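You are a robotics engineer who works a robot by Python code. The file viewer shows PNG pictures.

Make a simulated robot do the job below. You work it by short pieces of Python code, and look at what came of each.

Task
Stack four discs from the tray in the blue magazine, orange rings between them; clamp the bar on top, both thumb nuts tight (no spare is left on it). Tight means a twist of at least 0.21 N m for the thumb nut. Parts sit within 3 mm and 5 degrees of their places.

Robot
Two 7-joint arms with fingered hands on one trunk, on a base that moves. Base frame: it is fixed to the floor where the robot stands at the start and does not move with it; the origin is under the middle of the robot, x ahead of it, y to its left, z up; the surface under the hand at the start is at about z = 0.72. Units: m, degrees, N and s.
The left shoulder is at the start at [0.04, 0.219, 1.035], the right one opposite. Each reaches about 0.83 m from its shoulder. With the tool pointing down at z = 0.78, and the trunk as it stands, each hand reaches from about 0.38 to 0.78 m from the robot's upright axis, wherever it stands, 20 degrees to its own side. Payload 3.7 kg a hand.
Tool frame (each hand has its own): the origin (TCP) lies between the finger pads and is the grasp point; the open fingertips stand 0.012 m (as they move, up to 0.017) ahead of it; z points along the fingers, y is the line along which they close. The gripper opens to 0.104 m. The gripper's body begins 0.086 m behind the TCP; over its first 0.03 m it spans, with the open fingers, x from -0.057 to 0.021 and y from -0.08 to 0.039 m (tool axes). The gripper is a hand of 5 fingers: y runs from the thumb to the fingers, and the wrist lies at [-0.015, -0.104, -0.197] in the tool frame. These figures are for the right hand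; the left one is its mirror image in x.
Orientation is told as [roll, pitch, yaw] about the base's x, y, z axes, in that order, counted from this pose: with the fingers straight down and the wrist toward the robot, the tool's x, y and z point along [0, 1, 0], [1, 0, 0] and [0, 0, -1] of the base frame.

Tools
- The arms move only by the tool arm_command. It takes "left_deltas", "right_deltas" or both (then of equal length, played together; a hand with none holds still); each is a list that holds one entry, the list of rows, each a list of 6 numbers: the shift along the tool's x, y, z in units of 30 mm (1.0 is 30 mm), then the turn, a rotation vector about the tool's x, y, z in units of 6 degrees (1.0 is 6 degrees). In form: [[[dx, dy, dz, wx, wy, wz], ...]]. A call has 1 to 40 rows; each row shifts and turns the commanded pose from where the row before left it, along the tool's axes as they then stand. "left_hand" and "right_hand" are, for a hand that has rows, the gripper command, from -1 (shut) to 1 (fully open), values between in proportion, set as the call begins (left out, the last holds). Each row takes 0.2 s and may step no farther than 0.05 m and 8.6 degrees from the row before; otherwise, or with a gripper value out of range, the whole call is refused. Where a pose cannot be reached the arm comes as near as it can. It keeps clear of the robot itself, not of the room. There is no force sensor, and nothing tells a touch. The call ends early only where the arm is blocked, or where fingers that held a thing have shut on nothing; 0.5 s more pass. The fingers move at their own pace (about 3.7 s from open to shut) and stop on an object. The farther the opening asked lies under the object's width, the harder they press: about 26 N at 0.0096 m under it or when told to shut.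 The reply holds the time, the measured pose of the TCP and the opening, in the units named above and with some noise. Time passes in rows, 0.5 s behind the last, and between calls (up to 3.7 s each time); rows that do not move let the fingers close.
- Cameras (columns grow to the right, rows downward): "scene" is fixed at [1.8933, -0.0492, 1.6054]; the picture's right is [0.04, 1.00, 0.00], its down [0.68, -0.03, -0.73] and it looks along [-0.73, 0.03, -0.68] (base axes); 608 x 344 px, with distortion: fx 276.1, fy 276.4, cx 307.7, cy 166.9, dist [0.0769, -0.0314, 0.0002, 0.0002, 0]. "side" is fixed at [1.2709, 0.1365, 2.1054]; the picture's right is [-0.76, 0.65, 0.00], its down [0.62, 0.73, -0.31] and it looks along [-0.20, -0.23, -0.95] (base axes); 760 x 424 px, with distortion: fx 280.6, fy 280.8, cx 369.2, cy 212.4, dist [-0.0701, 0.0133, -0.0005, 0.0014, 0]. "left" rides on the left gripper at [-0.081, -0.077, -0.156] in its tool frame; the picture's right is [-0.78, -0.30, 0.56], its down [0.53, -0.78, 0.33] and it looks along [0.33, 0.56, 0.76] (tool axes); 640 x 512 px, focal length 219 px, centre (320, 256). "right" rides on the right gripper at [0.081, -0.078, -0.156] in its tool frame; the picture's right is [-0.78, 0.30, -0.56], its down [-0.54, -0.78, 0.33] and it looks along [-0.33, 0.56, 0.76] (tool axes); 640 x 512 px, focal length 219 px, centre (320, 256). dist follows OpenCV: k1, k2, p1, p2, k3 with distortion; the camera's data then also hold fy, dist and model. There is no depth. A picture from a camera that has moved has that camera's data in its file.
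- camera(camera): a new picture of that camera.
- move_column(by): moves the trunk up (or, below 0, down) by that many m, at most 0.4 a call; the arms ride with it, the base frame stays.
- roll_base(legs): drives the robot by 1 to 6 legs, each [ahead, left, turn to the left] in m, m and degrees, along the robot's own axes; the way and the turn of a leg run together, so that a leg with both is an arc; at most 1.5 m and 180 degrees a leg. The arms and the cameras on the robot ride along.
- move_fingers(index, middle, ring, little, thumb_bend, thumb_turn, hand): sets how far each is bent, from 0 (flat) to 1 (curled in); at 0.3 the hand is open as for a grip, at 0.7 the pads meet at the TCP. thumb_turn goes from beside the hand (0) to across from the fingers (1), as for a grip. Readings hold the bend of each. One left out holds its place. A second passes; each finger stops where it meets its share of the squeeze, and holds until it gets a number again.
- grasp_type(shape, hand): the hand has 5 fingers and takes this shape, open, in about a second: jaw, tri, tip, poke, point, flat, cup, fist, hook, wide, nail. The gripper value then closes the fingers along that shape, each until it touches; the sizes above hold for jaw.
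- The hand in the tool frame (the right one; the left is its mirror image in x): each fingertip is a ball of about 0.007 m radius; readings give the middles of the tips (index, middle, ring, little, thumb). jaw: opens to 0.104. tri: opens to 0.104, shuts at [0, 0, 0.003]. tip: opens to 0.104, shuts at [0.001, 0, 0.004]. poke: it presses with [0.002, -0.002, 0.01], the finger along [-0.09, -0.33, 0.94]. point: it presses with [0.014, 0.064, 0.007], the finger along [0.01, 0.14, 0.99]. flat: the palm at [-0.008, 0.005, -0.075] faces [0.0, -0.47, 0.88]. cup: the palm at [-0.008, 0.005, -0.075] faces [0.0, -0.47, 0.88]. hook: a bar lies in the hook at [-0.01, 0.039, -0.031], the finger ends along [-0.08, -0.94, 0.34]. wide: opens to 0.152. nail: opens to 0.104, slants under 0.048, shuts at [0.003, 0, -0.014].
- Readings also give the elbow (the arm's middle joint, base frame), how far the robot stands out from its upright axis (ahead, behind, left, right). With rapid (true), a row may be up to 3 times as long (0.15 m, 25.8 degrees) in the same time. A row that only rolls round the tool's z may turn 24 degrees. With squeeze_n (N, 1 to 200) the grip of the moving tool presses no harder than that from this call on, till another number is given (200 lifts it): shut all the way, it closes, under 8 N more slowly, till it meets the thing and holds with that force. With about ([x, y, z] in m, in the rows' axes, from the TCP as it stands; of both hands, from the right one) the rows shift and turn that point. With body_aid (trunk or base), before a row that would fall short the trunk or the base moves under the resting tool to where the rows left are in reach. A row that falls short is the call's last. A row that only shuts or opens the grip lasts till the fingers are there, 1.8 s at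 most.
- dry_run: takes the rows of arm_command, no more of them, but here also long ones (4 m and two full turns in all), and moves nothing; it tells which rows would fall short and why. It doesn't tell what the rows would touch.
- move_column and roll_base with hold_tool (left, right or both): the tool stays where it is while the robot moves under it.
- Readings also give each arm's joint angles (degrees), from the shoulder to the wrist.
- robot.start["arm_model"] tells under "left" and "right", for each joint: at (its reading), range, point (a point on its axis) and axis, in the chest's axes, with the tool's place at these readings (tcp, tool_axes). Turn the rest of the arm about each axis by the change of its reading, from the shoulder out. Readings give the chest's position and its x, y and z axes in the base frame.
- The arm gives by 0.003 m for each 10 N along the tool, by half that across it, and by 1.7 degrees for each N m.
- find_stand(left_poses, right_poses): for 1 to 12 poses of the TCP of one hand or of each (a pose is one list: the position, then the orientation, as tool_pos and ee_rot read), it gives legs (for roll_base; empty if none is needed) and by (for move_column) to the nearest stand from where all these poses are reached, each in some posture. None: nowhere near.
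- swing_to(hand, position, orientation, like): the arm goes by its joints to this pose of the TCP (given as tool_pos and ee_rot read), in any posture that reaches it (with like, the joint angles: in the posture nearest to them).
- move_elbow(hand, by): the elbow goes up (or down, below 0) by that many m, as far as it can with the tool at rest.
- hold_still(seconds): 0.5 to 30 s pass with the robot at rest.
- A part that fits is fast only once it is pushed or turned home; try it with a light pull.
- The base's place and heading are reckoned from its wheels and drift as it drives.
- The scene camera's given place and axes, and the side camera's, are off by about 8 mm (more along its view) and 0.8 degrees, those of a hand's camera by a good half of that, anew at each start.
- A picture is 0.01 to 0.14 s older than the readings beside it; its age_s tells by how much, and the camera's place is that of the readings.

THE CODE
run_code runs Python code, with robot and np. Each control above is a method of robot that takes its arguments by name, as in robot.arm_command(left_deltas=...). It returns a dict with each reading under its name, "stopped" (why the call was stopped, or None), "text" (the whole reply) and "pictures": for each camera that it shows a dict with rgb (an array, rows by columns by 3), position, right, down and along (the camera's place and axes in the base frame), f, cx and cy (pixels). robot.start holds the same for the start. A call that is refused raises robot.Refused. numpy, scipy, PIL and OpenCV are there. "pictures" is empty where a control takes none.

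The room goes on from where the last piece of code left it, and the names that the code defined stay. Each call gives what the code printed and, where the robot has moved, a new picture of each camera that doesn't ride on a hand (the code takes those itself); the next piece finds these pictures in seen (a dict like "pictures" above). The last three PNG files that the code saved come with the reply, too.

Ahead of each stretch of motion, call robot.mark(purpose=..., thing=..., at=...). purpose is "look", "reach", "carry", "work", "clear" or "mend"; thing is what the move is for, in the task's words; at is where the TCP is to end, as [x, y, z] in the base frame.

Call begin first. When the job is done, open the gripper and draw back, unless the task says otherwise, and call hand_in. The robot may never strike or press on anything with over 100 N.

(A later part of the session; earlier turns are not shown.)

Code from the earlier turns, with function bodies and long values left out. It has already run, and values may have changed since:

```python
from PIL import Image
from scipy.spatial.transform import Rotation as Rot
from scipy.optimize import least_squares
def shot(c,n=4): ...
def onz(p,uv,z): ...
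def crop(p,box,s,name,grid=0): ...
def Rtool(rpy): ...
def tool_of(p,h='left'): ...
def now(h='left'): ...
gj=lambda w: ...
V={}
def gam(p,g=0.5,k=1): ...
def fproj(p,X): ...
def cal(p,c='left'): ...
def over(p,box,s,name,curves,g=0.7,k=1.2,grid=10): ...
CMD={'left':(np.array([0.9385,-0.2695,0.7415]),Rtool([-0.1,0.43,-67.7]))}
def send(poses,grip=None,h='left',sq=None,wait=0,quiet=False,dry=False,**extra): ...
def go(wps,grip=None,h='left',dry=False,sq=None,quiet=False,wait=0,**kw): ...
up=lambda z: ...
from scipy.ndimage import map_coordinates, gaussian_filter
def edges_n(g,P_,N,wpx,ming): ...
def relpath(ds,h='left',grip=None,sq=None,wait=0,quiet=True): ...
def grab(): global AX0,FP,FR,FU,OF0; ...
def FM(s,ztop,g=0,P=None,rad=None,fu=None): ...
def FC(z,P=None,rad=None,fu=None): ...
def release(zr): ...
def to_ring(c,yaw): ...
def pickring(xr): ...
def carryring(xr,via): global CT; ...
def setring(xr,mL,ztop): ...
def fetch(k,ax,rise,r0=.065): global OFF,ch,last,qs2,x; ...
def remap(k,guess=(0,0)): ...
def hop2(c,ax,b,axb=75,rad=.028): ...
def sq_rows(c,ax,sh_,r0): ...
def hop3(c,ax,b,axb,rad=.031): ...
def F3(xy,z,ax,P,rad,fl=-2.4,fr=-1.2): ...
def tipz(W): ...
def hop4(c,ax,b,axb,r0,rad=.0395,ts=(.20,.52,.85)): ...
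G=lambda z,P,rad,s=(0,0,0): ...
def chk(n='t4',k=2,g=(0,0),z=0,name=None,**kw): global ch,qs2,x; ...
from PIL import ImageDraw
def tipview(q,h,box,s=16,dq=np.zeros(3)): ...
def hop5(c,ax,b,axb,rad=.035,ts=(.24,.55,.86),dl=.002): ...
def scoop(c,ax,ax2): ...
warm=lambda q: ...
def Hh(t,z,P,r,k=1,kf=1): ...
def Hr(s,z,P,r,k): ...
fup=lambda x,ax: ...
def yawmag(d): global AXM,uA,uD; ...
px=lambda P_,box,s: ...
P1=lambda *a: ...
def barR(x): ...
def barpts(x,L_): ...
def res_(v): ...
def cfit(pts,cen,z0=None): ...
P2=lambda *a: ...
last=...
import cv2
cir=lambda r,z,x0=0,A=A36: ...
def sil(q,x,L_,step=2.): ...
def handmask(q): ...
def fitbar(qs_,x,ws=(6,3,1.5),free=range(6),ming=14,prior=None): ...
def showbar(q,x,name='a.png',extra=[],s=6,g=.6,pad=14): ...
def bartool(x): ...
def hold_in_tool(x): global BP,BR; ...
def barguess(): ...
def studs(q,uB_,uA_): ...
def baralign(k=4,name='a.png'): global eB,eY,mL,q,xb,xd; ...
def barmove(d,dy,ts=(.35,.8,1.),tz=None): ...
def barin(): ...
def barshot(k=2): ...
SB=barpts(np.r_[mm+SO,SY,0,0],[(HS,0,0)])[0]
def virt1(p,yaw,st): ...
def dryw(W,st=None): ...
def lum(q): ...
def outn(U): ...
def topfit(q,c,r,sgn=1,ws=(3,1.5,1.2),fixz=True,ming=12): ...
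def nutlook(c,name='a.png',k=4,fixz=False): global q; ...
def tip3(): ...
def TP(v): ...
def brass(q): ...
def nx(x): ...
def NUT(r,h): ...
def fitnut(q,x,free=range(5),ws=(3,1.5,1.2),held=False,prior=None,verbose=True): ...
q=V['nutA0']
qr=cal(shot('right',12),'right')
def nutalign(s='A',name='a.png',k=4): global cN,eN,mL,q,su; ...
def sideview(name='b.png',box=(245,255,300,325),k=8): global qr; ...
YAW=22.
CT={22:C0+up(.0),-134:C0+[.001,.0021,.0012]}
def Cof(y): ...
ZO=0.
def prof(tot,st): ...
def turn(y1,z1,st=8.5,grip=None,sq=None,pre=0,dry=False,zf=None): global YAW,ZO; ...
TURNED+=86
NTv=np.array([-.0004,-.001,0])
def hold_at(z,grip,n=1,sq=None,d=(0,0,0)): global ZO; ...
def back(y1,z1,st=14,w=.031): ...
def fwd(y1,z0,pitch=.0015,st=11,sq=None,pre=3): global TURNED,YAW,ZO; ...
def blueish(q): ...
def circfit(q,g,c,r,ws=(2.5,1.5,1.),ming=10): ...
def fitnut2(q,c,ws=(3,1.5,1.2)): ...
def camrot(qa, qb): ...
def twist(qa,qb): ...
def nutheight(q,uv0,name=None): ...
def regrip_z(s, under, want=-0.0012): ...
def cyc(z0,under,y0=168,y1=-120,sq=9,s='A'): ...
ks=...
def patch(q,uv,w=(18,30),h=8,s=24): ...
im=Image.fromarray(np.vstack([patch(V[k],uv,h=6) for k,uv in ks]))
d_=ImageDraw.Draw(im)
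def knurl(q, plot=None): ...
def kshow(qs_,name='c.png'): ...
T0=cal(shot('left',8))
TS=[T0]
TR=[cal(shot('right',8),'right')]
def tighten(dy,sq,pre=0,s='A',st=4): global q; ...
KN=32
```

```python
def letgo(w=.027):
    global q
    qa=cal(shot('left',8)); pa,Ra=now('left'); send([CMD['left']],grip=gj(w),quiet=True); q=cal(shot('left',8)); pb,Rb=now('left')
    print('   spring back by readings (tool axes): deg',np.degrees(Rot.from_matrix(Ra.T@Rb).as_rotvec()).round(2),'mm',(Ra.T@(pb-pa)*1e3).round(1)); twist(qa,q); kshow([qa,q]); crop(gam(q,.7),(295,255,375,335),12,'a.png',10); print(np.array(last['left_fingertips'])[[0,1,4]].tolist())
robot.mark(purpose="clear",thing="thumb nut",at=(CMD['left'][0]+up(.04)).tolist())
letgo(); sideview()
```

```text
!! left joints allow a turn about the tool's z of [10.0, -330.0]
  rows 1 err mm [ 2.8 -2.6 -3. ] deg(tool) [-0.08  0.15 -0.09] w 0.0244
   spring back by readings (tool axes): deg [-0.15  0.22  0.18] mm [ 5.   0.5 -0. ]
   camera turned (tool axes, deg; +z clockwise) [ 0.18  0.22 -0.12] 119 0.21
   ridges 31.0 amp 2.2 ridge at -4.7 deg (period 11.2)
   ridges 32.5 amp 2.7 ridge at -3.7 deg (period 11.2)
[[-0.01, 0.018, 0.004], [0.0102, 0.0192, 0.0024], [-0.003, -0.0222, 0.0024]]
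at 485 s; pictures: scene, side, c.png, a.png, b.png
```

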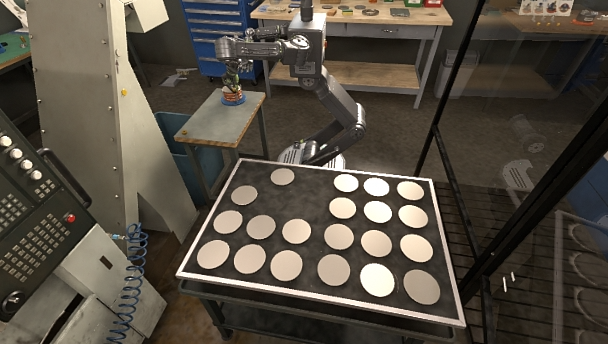

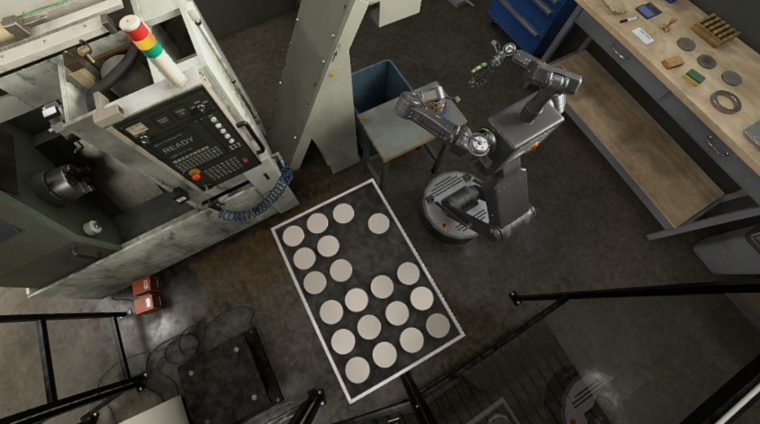

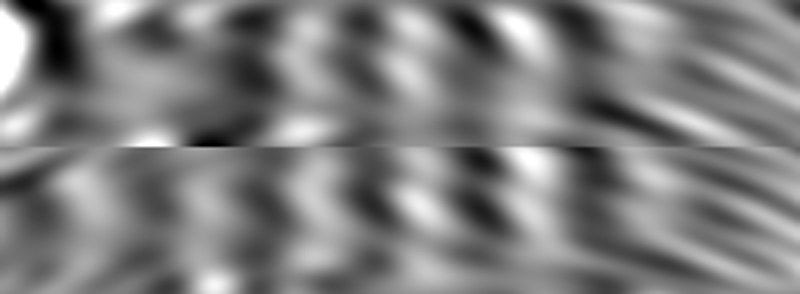

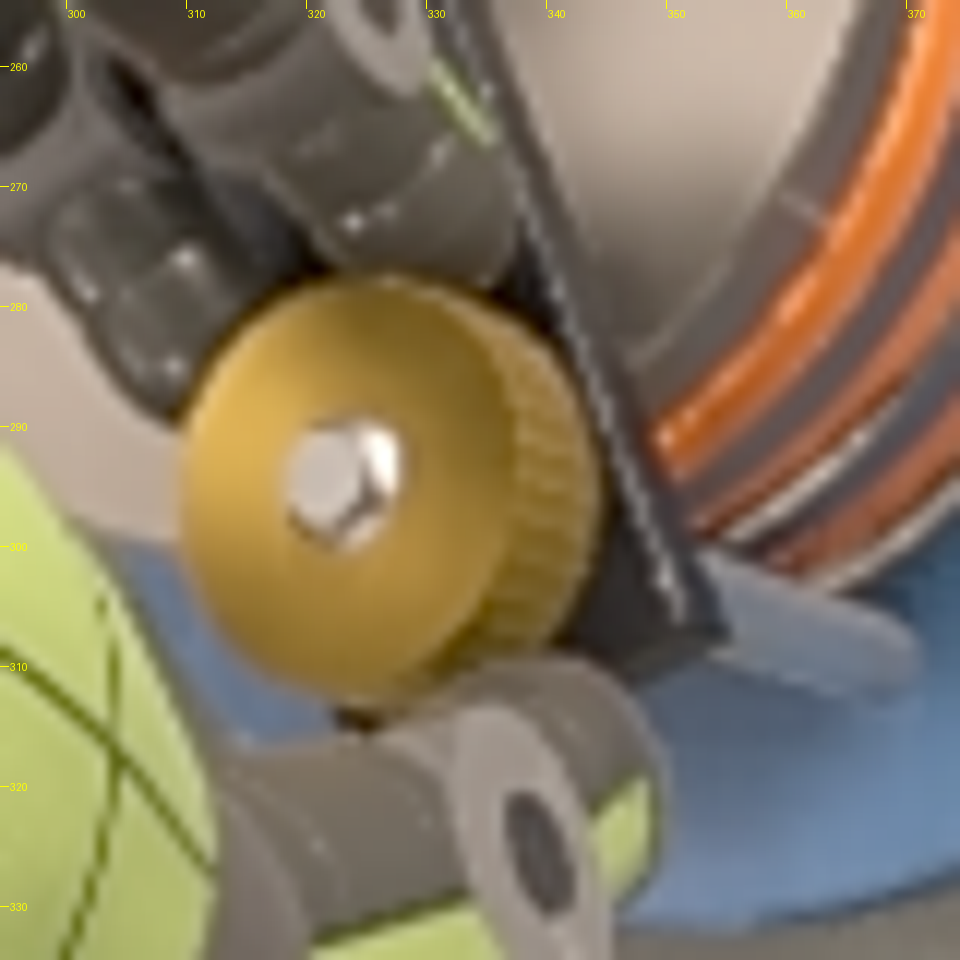

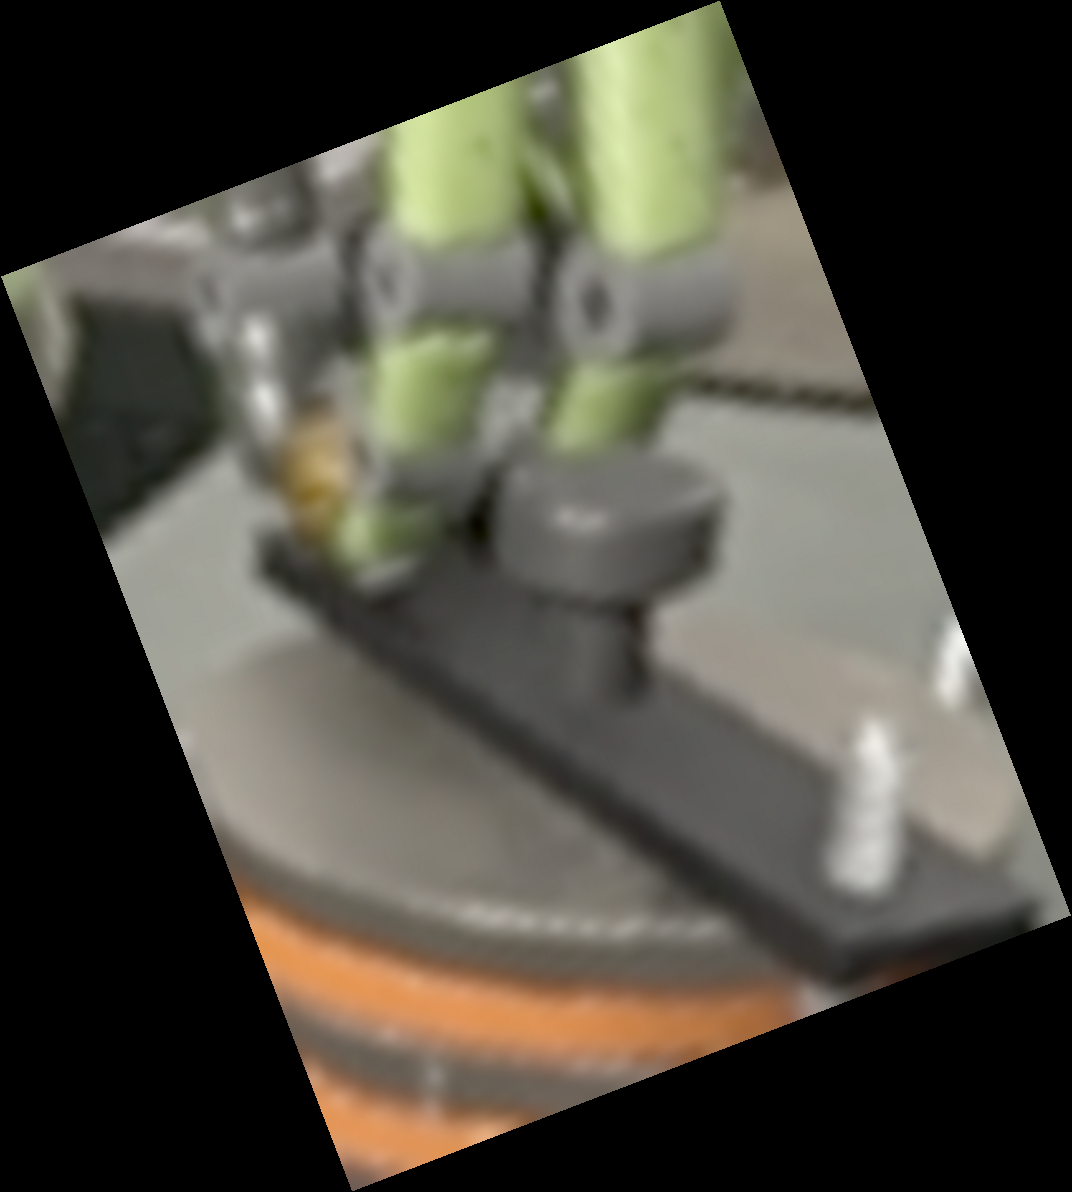

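```python
CTA={k:v.copy() for k,v in CT.items()}; ZA=ZO; TURNED_A=TURNED
p0=CMD['left'][0]; N1=np.array([.6431,-.658,.7362])
t=N1-Rtool([0,0,-50])@NTv-[0,-.002,0]
W=[np.r_[p0[:2],.872,-140],np.r_[.47,-.53,.85,-95],np.r_[t[:2],.79,-52],np.r_[t[:2],.755,-50]]
go(W+[np.r_[t[:2],.732,-50]],dry=True,rad=.02)
for ym in (-15,-5,5,15):
    print(ym,dryw([np.r_[p0[:2],.872,-140],np.r_[t[:2],.79,-52],np.r_[t[:2],.735,-50],np.r_[.5,-.58,.86,-35],np.r_[SB[:2],.87,ym],np.r_[SB[:2],.822,ym]]+[np.r_[SB[:2],.822,y] for y in np.r_[np.linspace(ym,-156,8)[1:],np.linspace(-156,ym,8)[1:]]])['text'].split('\n')[0][:300])
```

```text
17 every row is in reach
left fingertips at the last pose, as now bent (base frame): [[0.65, -0.678, 0.726], [0.666, -0.666, 0.727], [0.663, -0.638, 0.795], [0.672, -0.63, 0.801], [0.63, -0.643, 0.727]]
-15 left hand would fall short: row 5, 6, 20 (row 5: joint 2 at its end (1 is at the shoulder); short by 0.004 m and 0.0 degrees; no clear posture reaches the last pose from here; it does with the base 0.1 m ahead and 0.0 to the left; it does with the tool turned by [-7.0, 13.0, 0.0] degrees about the b
-5 left hand would fall short: row 5, 6, 7, 20 (row 5: joint 2, 6 at its end (1 is at the shoulder); short by 0.022 m and 2.0 degrees; no clear posture reaches the last pose from here; it does with the base 0.1 m ahead and 0.0 to the left; it does with the tool turned by [3.0, 30.0, 0.0] degrees about 
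5 left hand would fall short: row 5, 6, 7, 20 (row 5: joint 2, 6 at its end (1 is at the shoulder); short by 0.038 m and 5.0 degrees; no clear posture reaches the last pose from here; it does with the base 0.1 m ahead and 0.0 to the left; it does with the tool turned by [-3.0, 30.0, 0.0] degrees about
15 left hand would fall short: row 5, 6, 7, 8, 19, 20 (row 5: joint 2, 6 at its end (1 is at the shoulder); short by 0.05 m and 9.0 degrees; no clear posture reaches the last pose from here; it does with the base 0.071 m ahead and -0.071 to the left; it does with the tool turned by [-8.0, 29.0, 0.0] de
at 485 s; pictures: scene, side
```

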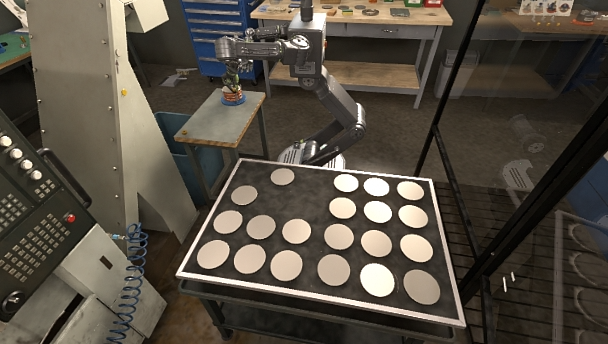

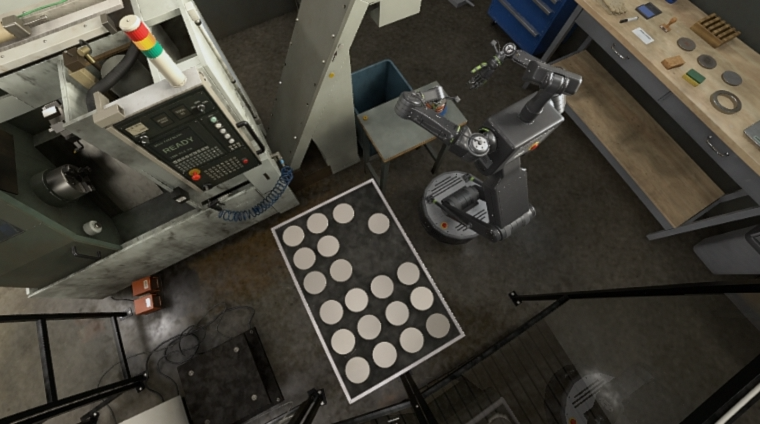

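```python
relpath([(0,0,.006),(0,0,.016)])
robot.mark(purpose="reach",thing="thumb nut",at=[float(t[0]),float(t[1]),.734])
go(W,grip=gj(.038),rad=.02)
def pickalign(c,z=.7362):
    global q
    q=cal(shot('left',6)); p_,R_=now('left'); h=topfit(q,c,.004,-1,ws=(6,3,1.2))[0]; a=topfit(q,h[:3],.0135,ws=(2,1.5,1.2),fixz=False); b=topfit(q,np.r_[h[:2],z],.0135,ws=(2,1.5,1.2))
    print('   by size',a,(R_.T@(a[0][:3]-p_)*1e3).round(1),'\n   by height',b,(R_.T@(b[0][:3]-p_)*1e3).round(1))
    over(q,(290,250,380,340),10,'a.png',[(a[0][:3]+cir(.0135,0),'red'),(a[0][:3]+cir(.004,0)[::3],'red')]); return a[0][:3],b[0][:3]
a_,b_=pickalign(N1); sideview()
```

```text
!! left joints allow a turn about the tool's z of [10.0, -330.0]
  rows 2 err mm [ 2.  -1.4 -1.7] deg(tool) [-0.1   0.15 -0.16] w 0.0267
t 489.9 stop None pos [0.6467, -0.6583, 0.7535] rot [0.0, 0.1, -50.3] w 0.0379 q [85.8, 34.5, -120.2, 58.0, -118.1, 53.6, -88.2] el [0.693, -0.3276, 1.0916]
  cam-derived [ 0.6434 -0.6577  0.7518] [  0.1    0.07 -50.3 ] bend [0.55, 0.55, 0.95, 0.96, 0.56, 1.0]
  tips [[-0.0092, 0.0253, 0.0037], [0.0088, 0.0262, 0.0038], [0.0258, -0.0067, -0.055], [0.0363, -0.0083, -0.0622], [-0.0001, -0.0269, 0.0026]]
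  !! left joints allow a turn about the tool's z of [40.0, -40.0]
  rows 16 err mm [-0.6 -1.2 -3.2] deg(tool) [0.07 0.11 0.3 ] w 0.0379
   by size (array([ 0.6429, -0.6584,  0.7352,  0.0135]), 48, np.float64(0.09)) [-0.9  0.2 16.6] 
   by height (array([ 0.6422, -0.6583,  0.7362,  0.0134]), 48, np.float64(0.09)) [-1.3 -0.2 15.6]
at 490 s; pictures: scene, side, a.png, b.png
```

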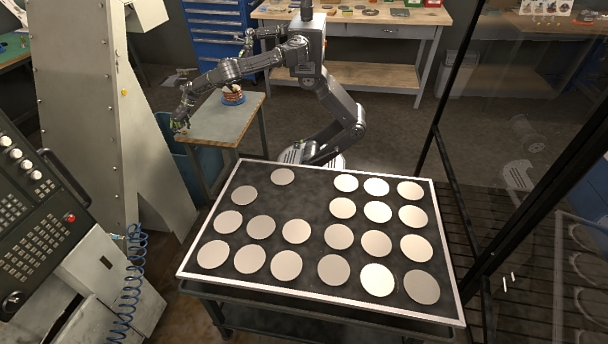

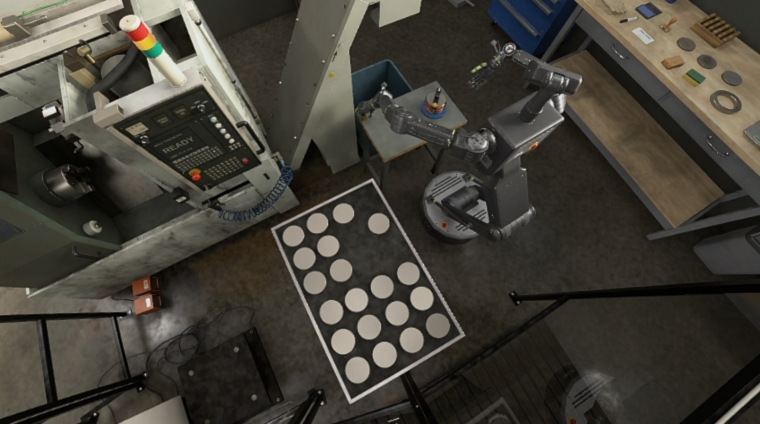

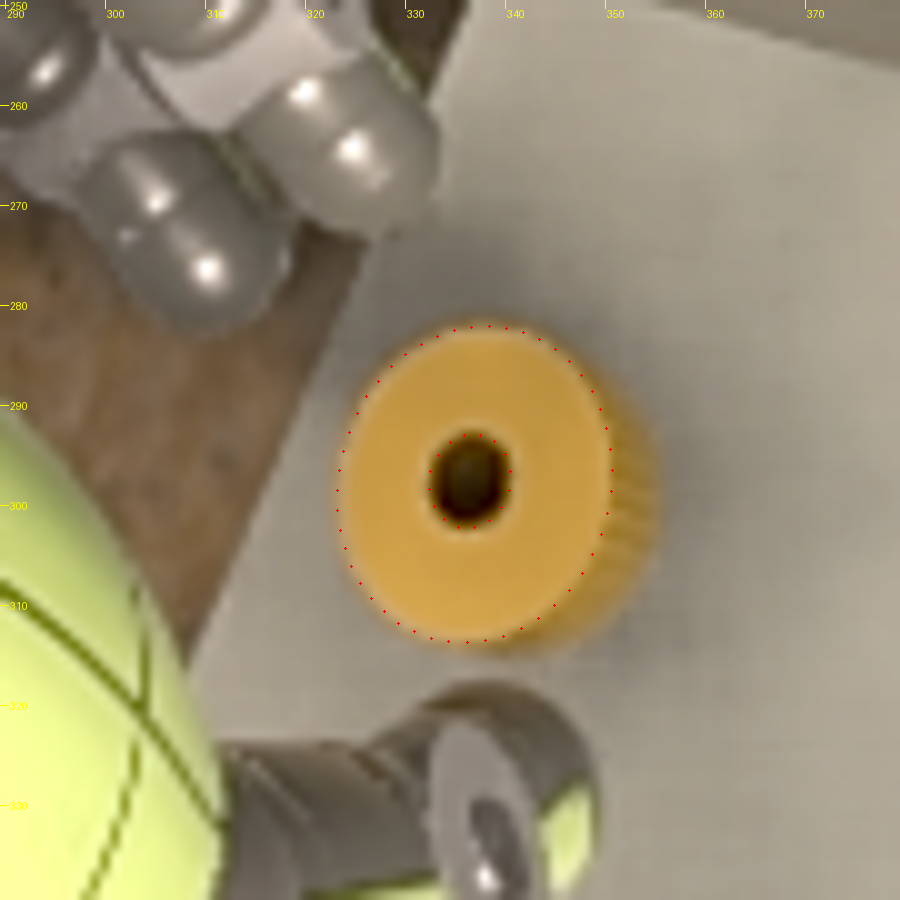

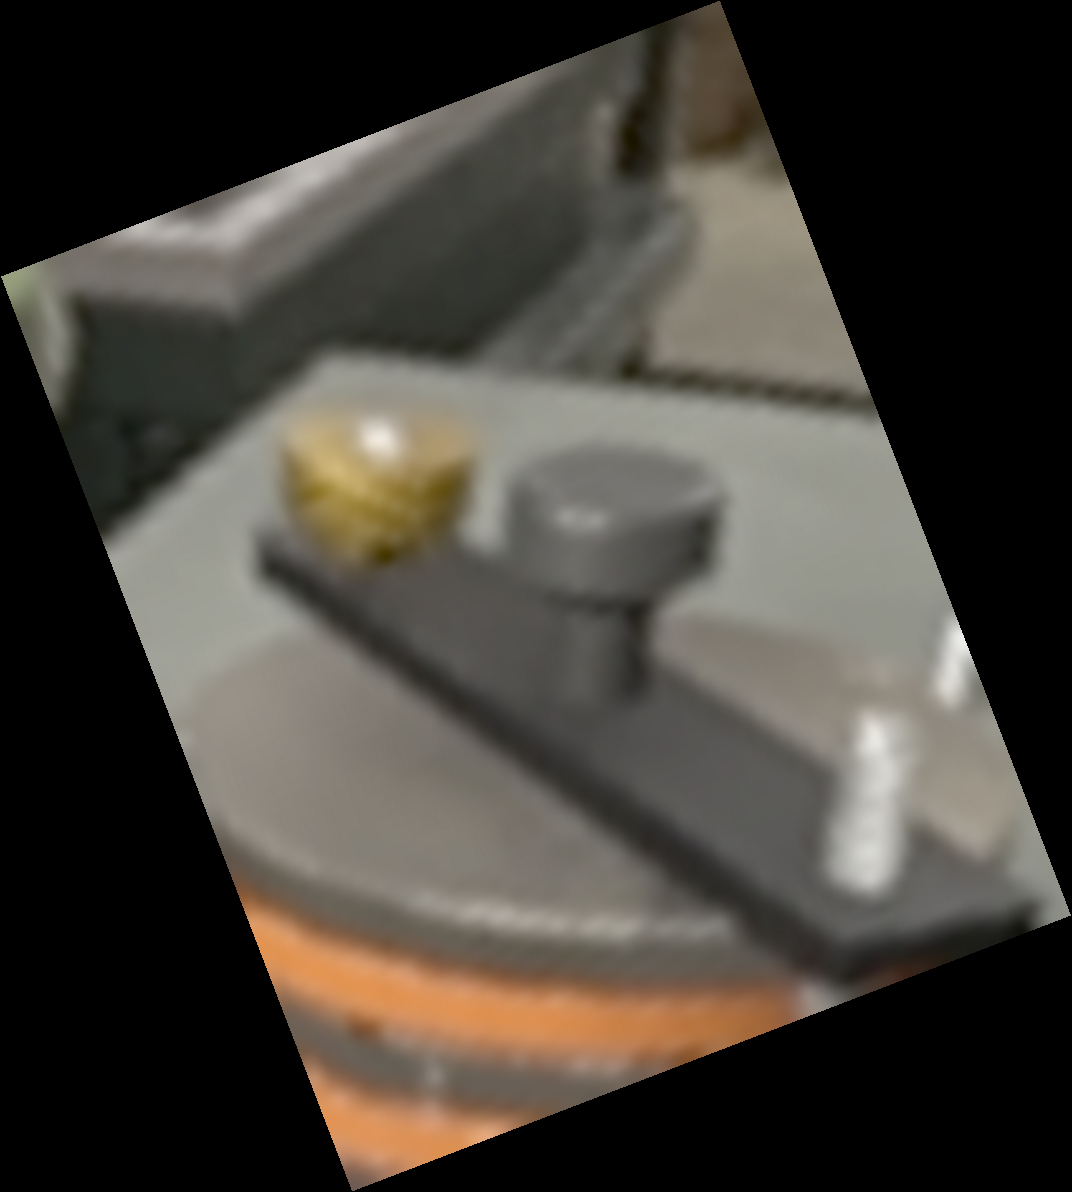

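```python
V['AseatR']=qr
R_=CMD['left'][1]; d=R_@[-.0007,.001,.0185]
relpath([d*[a,a,b] for a,b in((.6,.3),(1,.65),(1,.9),(1,1))])
a_,b_=pickalign(N1)
r=send([CMD['left']]*4,grip=-1,sq=14,quiet=True); print(np.array(r['left_fingertips'])[[0,1,4]].tolist())
a_,b_=pickalign(N1)
```

```text
!! left joints allow a turn about the tool's z of [40.0, -30.0]
  rows 4 err mm [ 0.9 -1.7 -1.4] deg(tool) [0.11 0.08 0.3 ] w 0.0379
   by size (array([ 0.6439, -0.6591,  0.7371,  0.0135]), 44, np.float64(0.09)) [-0.7 -1.1 -2.1] 
   by height (array([ 0.6445, -0.6591,  0.7362,  0.0136]), 44, np.float64(0.09)) [-0.3 -0.6 -1.1]
  !! left joints allow a turn about the tool's z of [40.0, -30.0]
  rows 4 err mm [ 1.  -1.7 -1.5] deg(tool) [0.09 0.08 0.28] w 0.0185
[[-0.01, 0.0161, 0.0032], [0.0086, 0.0167, 0.0045], [0.0001, -0.0182, 0.0024]]
   by size (array([ 0.6446, -0.6594,  0.7369,  0.0135]), 23, np.float64(0.14)) [-0.4 -0.4 -1.9] 
   by height (array([ 0.645 , -0.6594,  0.7362,  0.0136]), 23, np.float64(0.14)) [-0.  -0.1 -1.2]
at 493 s; pictures: scene, side, a.png
```

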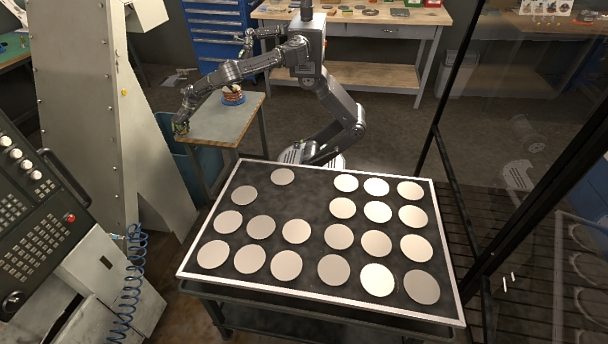

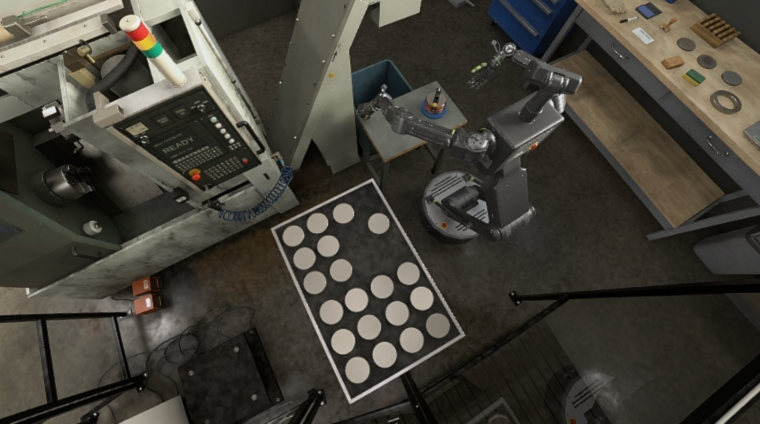

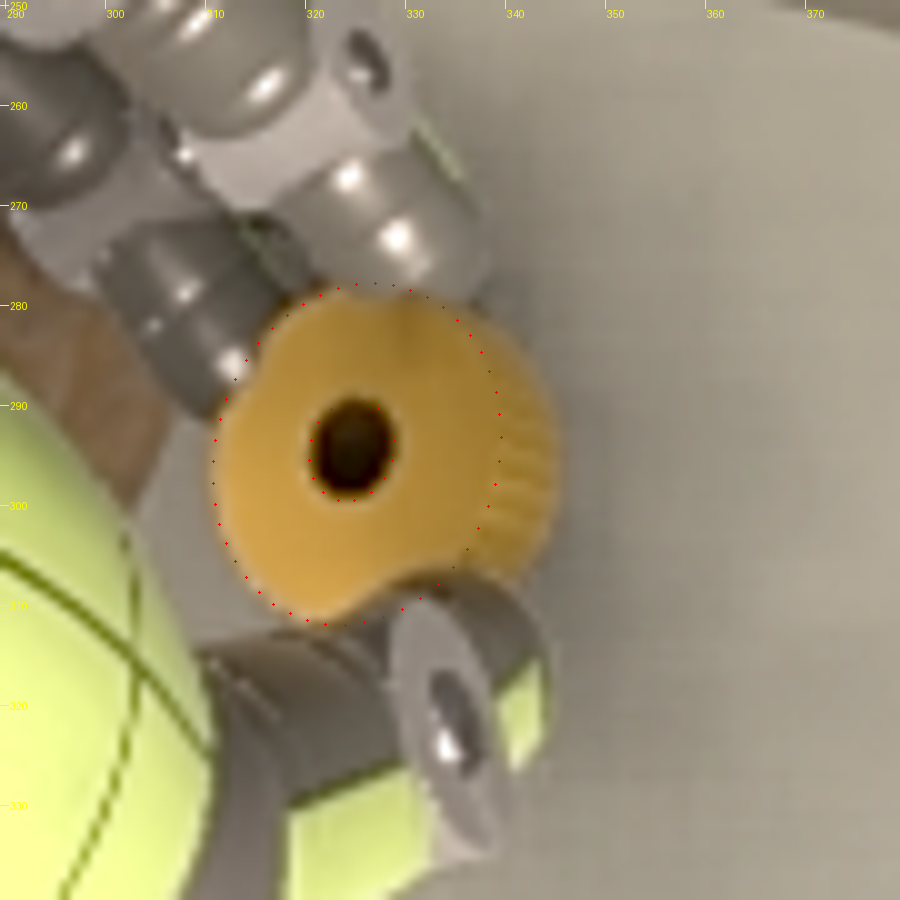

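```python
p0=CMD['left'][0]; t=SB-Rtool([0,0,-28])@NTv-[.0005,-.001,0]
W=[np.r_[p0[:2],.775,-50],np.r_[.42,-.565,.865,-38],np.r_[t[:2],.865,-29],np.r_[t[:2],.845,-28]]
go(W,dry=True,rad=.025)
robot.mark(purpose="carry",thing="thumb nut",at=SB.tolist())
r=go(W,rad=.025)
NZ=-.002; nutalign('B',k=6); sideview(box=(228,245,283,315))
```

```text
15 every row is in reach
left fingertips at the last pose, as now bent (base frame): [[0.24, -0.517, 0.839], [0.25, -0.501, 0.839], [0.235, -0.476, 0.906], [0.241, -0.466, 0.911], [0.214, -0.492, 0.84]]
t 496.2 stop None pos [0.2299, -0.504, 0.8439] rot [-0.2, 0.1, -28.1] w 0.0191 q [85.4, -18.3, -100.7, 43.5, -114.4, 104.7, -50.1] el [0.4085, -0.3169, 1.0888]
  cam-derived [ 0.2274 -0.5033  0.8422] [ -0.12  -0.05 -28.01] bend [0.63, 0.63, 1.0, 1.0, 0.63, 1.0]
  tips [[-0.0081, 0.0159, 0.0041], [0.0089, 0.0157, 0.0028], [0.0243, -0.0041, -0.0657], [0.0375, -0.0049, -0.0707], [0.0001, -0.0182, 0.0024]]
  !! left joints allow a turn about the tool's z of [120.0, 0.0]
  rows 15 err mm [-0.3 -3.1 -2.8] deg(tool) [-0.05 -0.12  0.01] w 0.0191
   mag [ 0.2751 -0.4671  0.7348] 70 0.22
   nut top in tool [-0.  -0.7 -2. ] (48, np.float64(0.06)) px [[324.3 295. ]]  nut top - stud top [ 0.5 -2.7 20. ]
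at 496 s; pictures: scene, side, a.png, b.png
```

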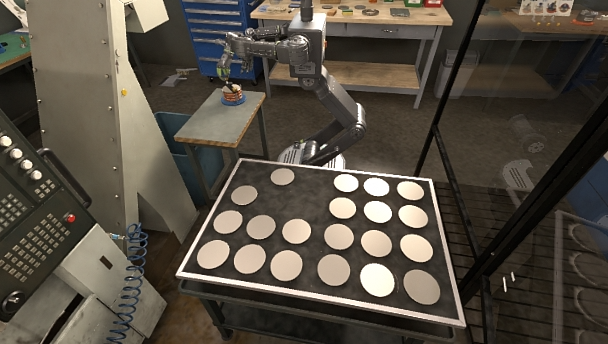

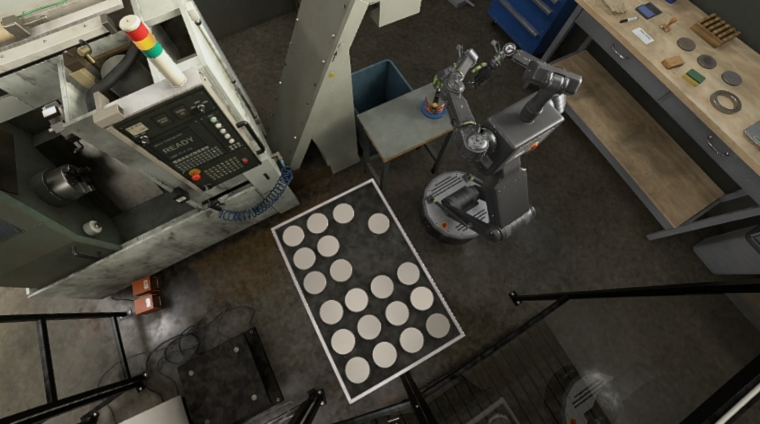

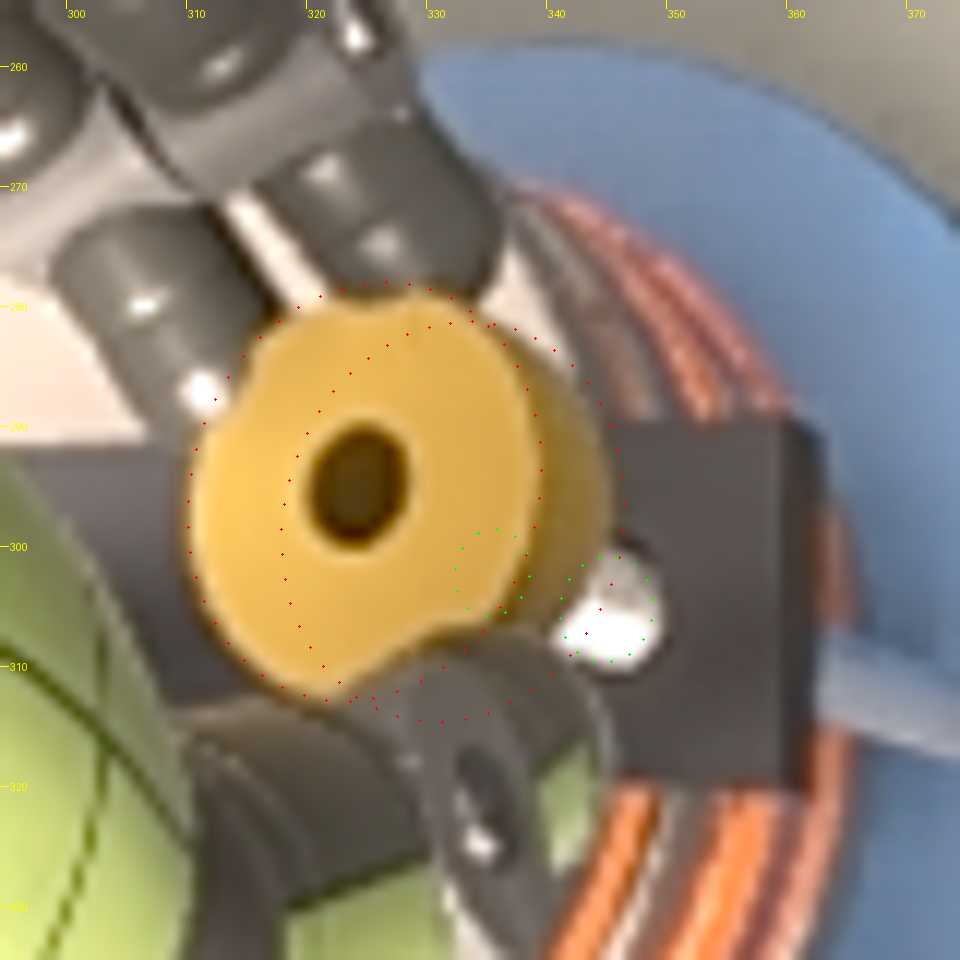

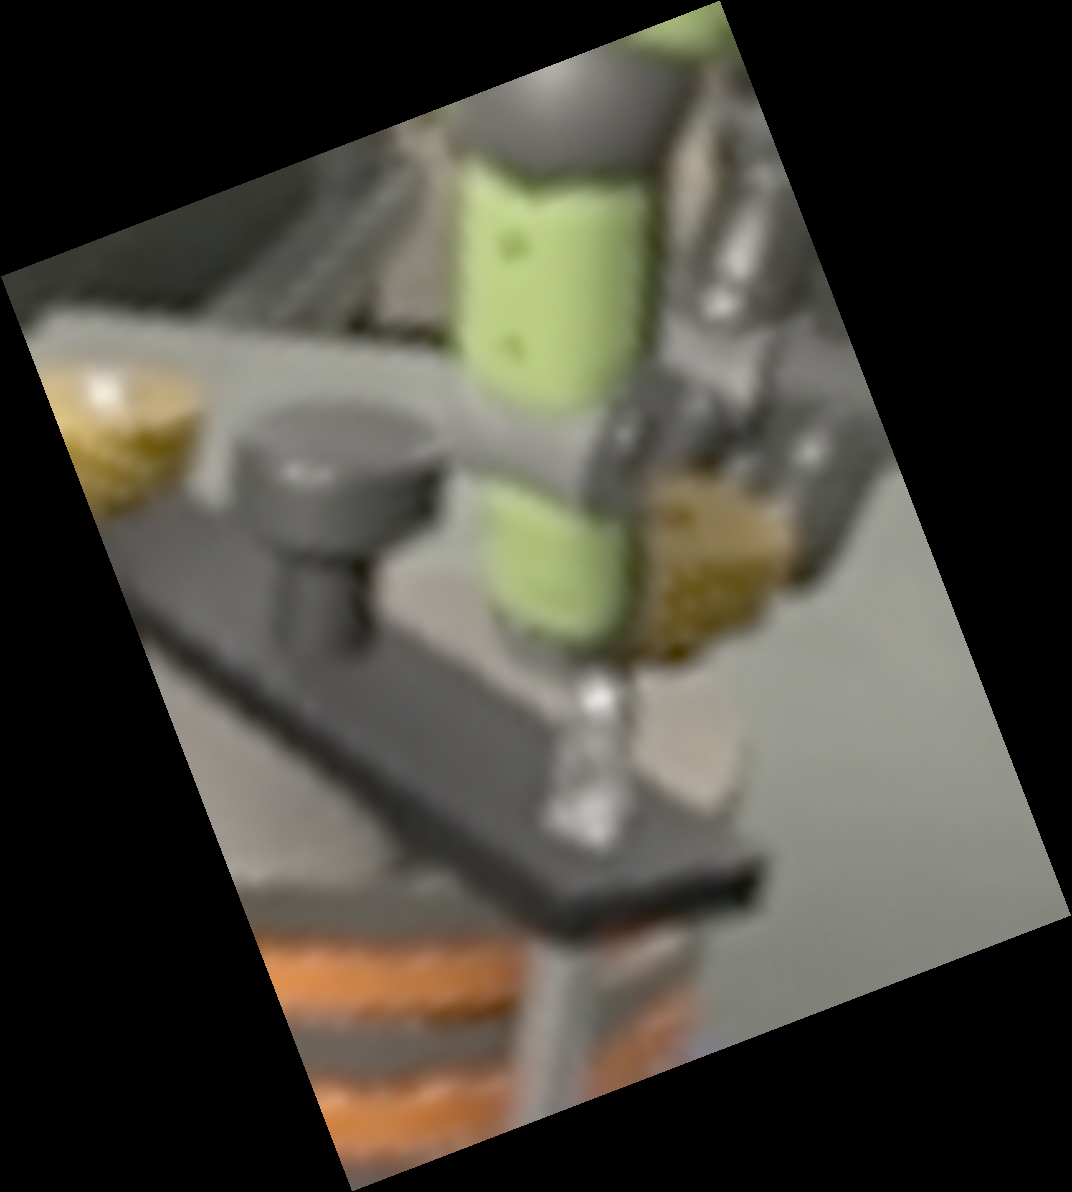

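```python
d=np.array([-.0006,.0028,-.004]); relpath([d*[a,a,b] for a,b in((.7,.4),(1,1))])
nutalign('B'); sideview(box=(228,245,283,315))
```

```text
!! left joints allow a turn about the tool's z of [120.0, -10.0]
  rows 2 err mm [-0.8 -0.5 -2.6] deg(tool) [-0.11 -0.11  0.04] w 0.0194
   mag [ 0.2743 -0.466   0.7355] 71 0.19
   nut top in tool [ 0.1 -0.7 -2. ] (48, np.float64(0.04)) px [[324.2 295.1]]  nut top - stud top [ 0.3  1.8 15.5]
at 498 s; pictures: scene, side, a.png, b.png
```

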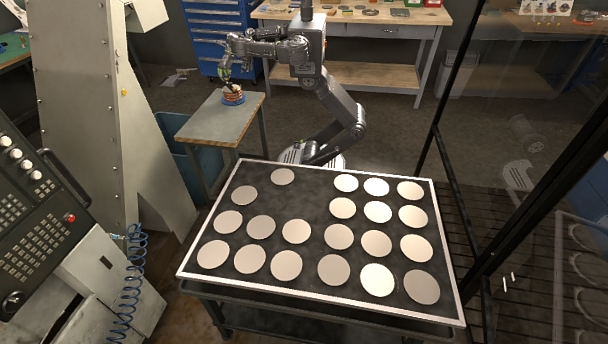

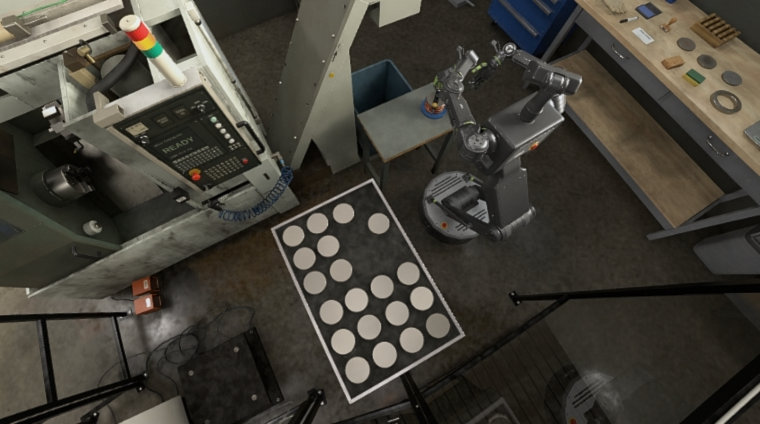

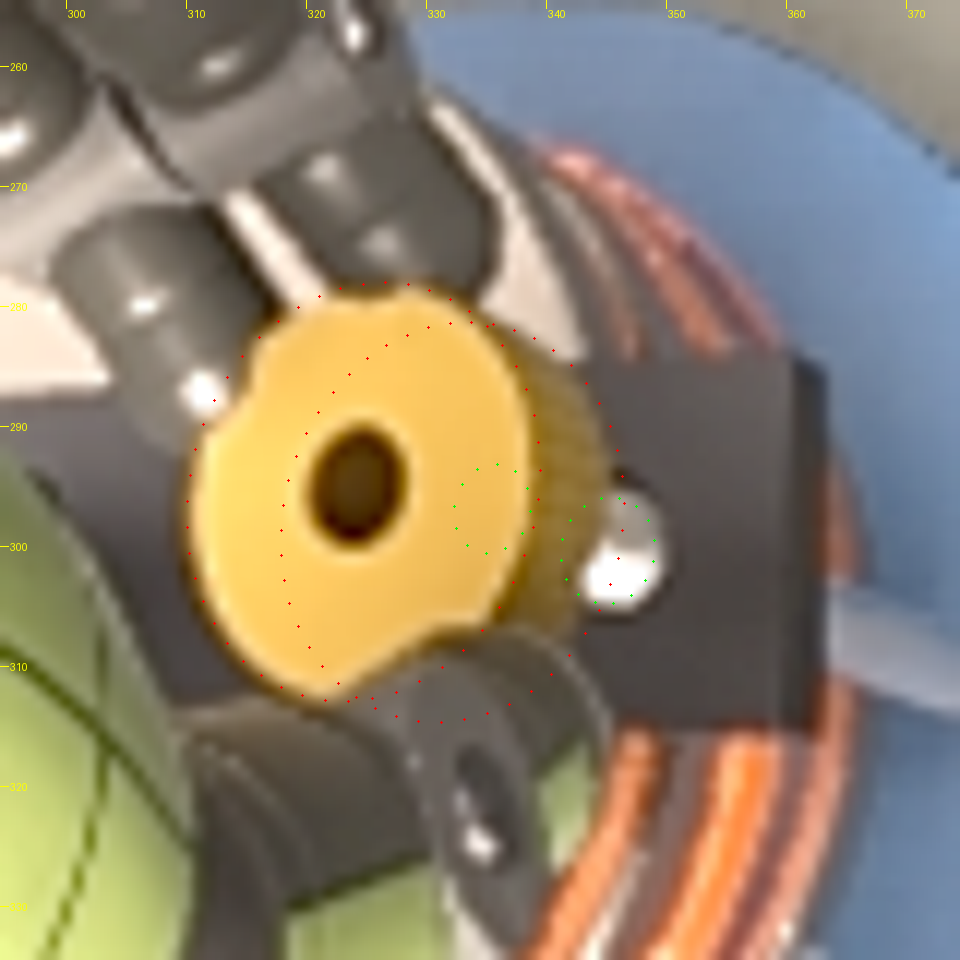

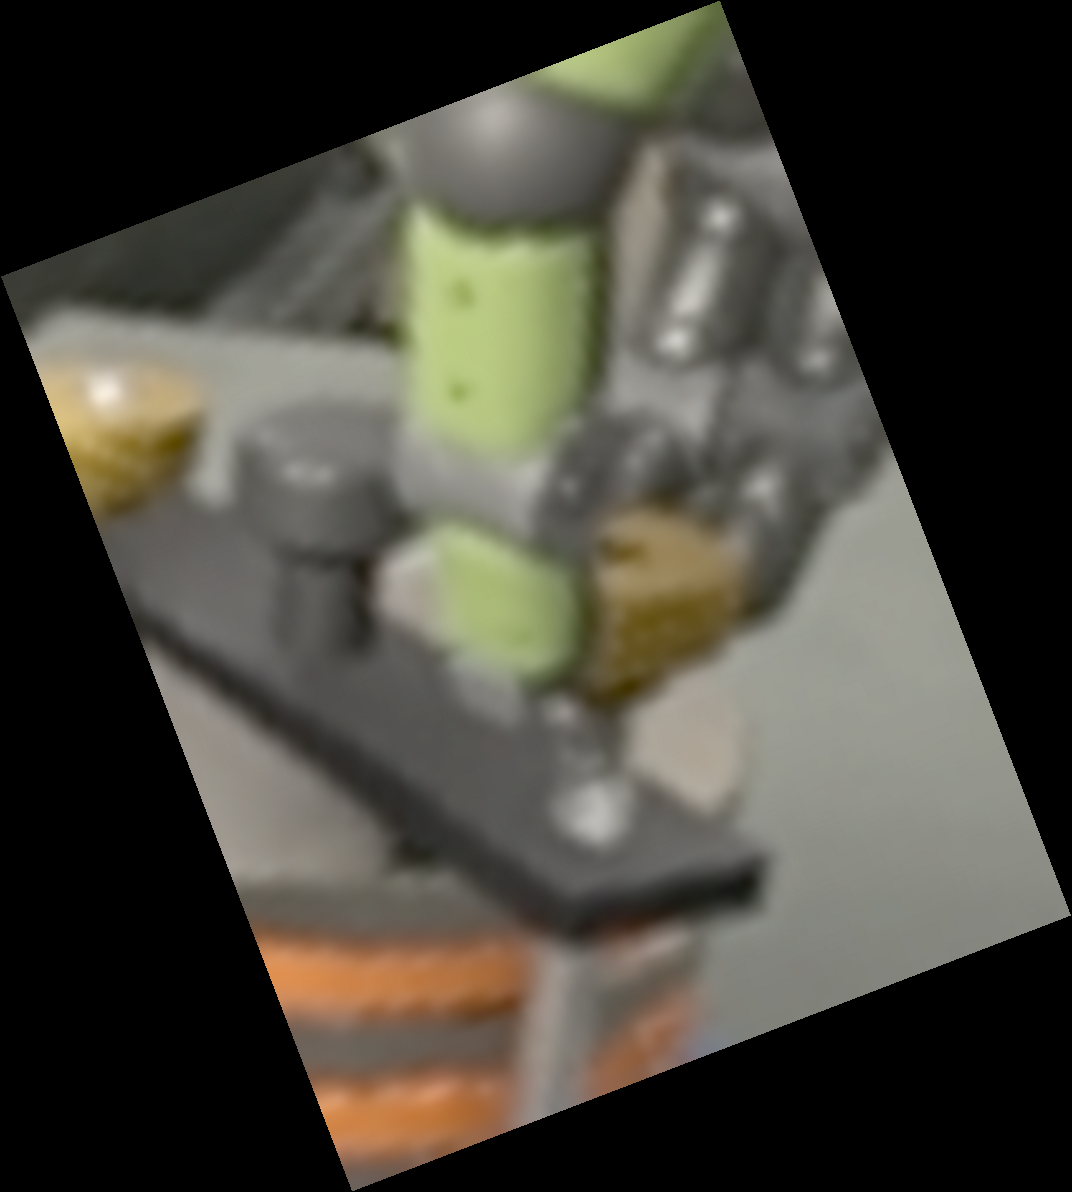

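```python
d=np.array([-.0003,-.0014,-.005]); relpath([d*[a,a,b] for a,b in((1,0),(1,.2),(1,.6),(1,1))])
nutalign('B'); sideview(box=(228,245,283,315))
```

```text
!! left joints allow a turn about the tool's z of [120.0, 0.0]
  rows 4 err mm [-0.3 -1.1 -2.4] deg(tool) [ 0.02 -0.02  0.07] w 0.0184
   mag [ 0.2744 -0.4665  0.7355] 70 0.21
   nut top in tool [-0.1 -0.2 -2. ] (48, np.float64(0.05)) px [[324.1 294.5]]  nut top - stud top [ 0.7 -0.1 10.8]
at 499 s; pictures: scene, side, a.png, b.png
```

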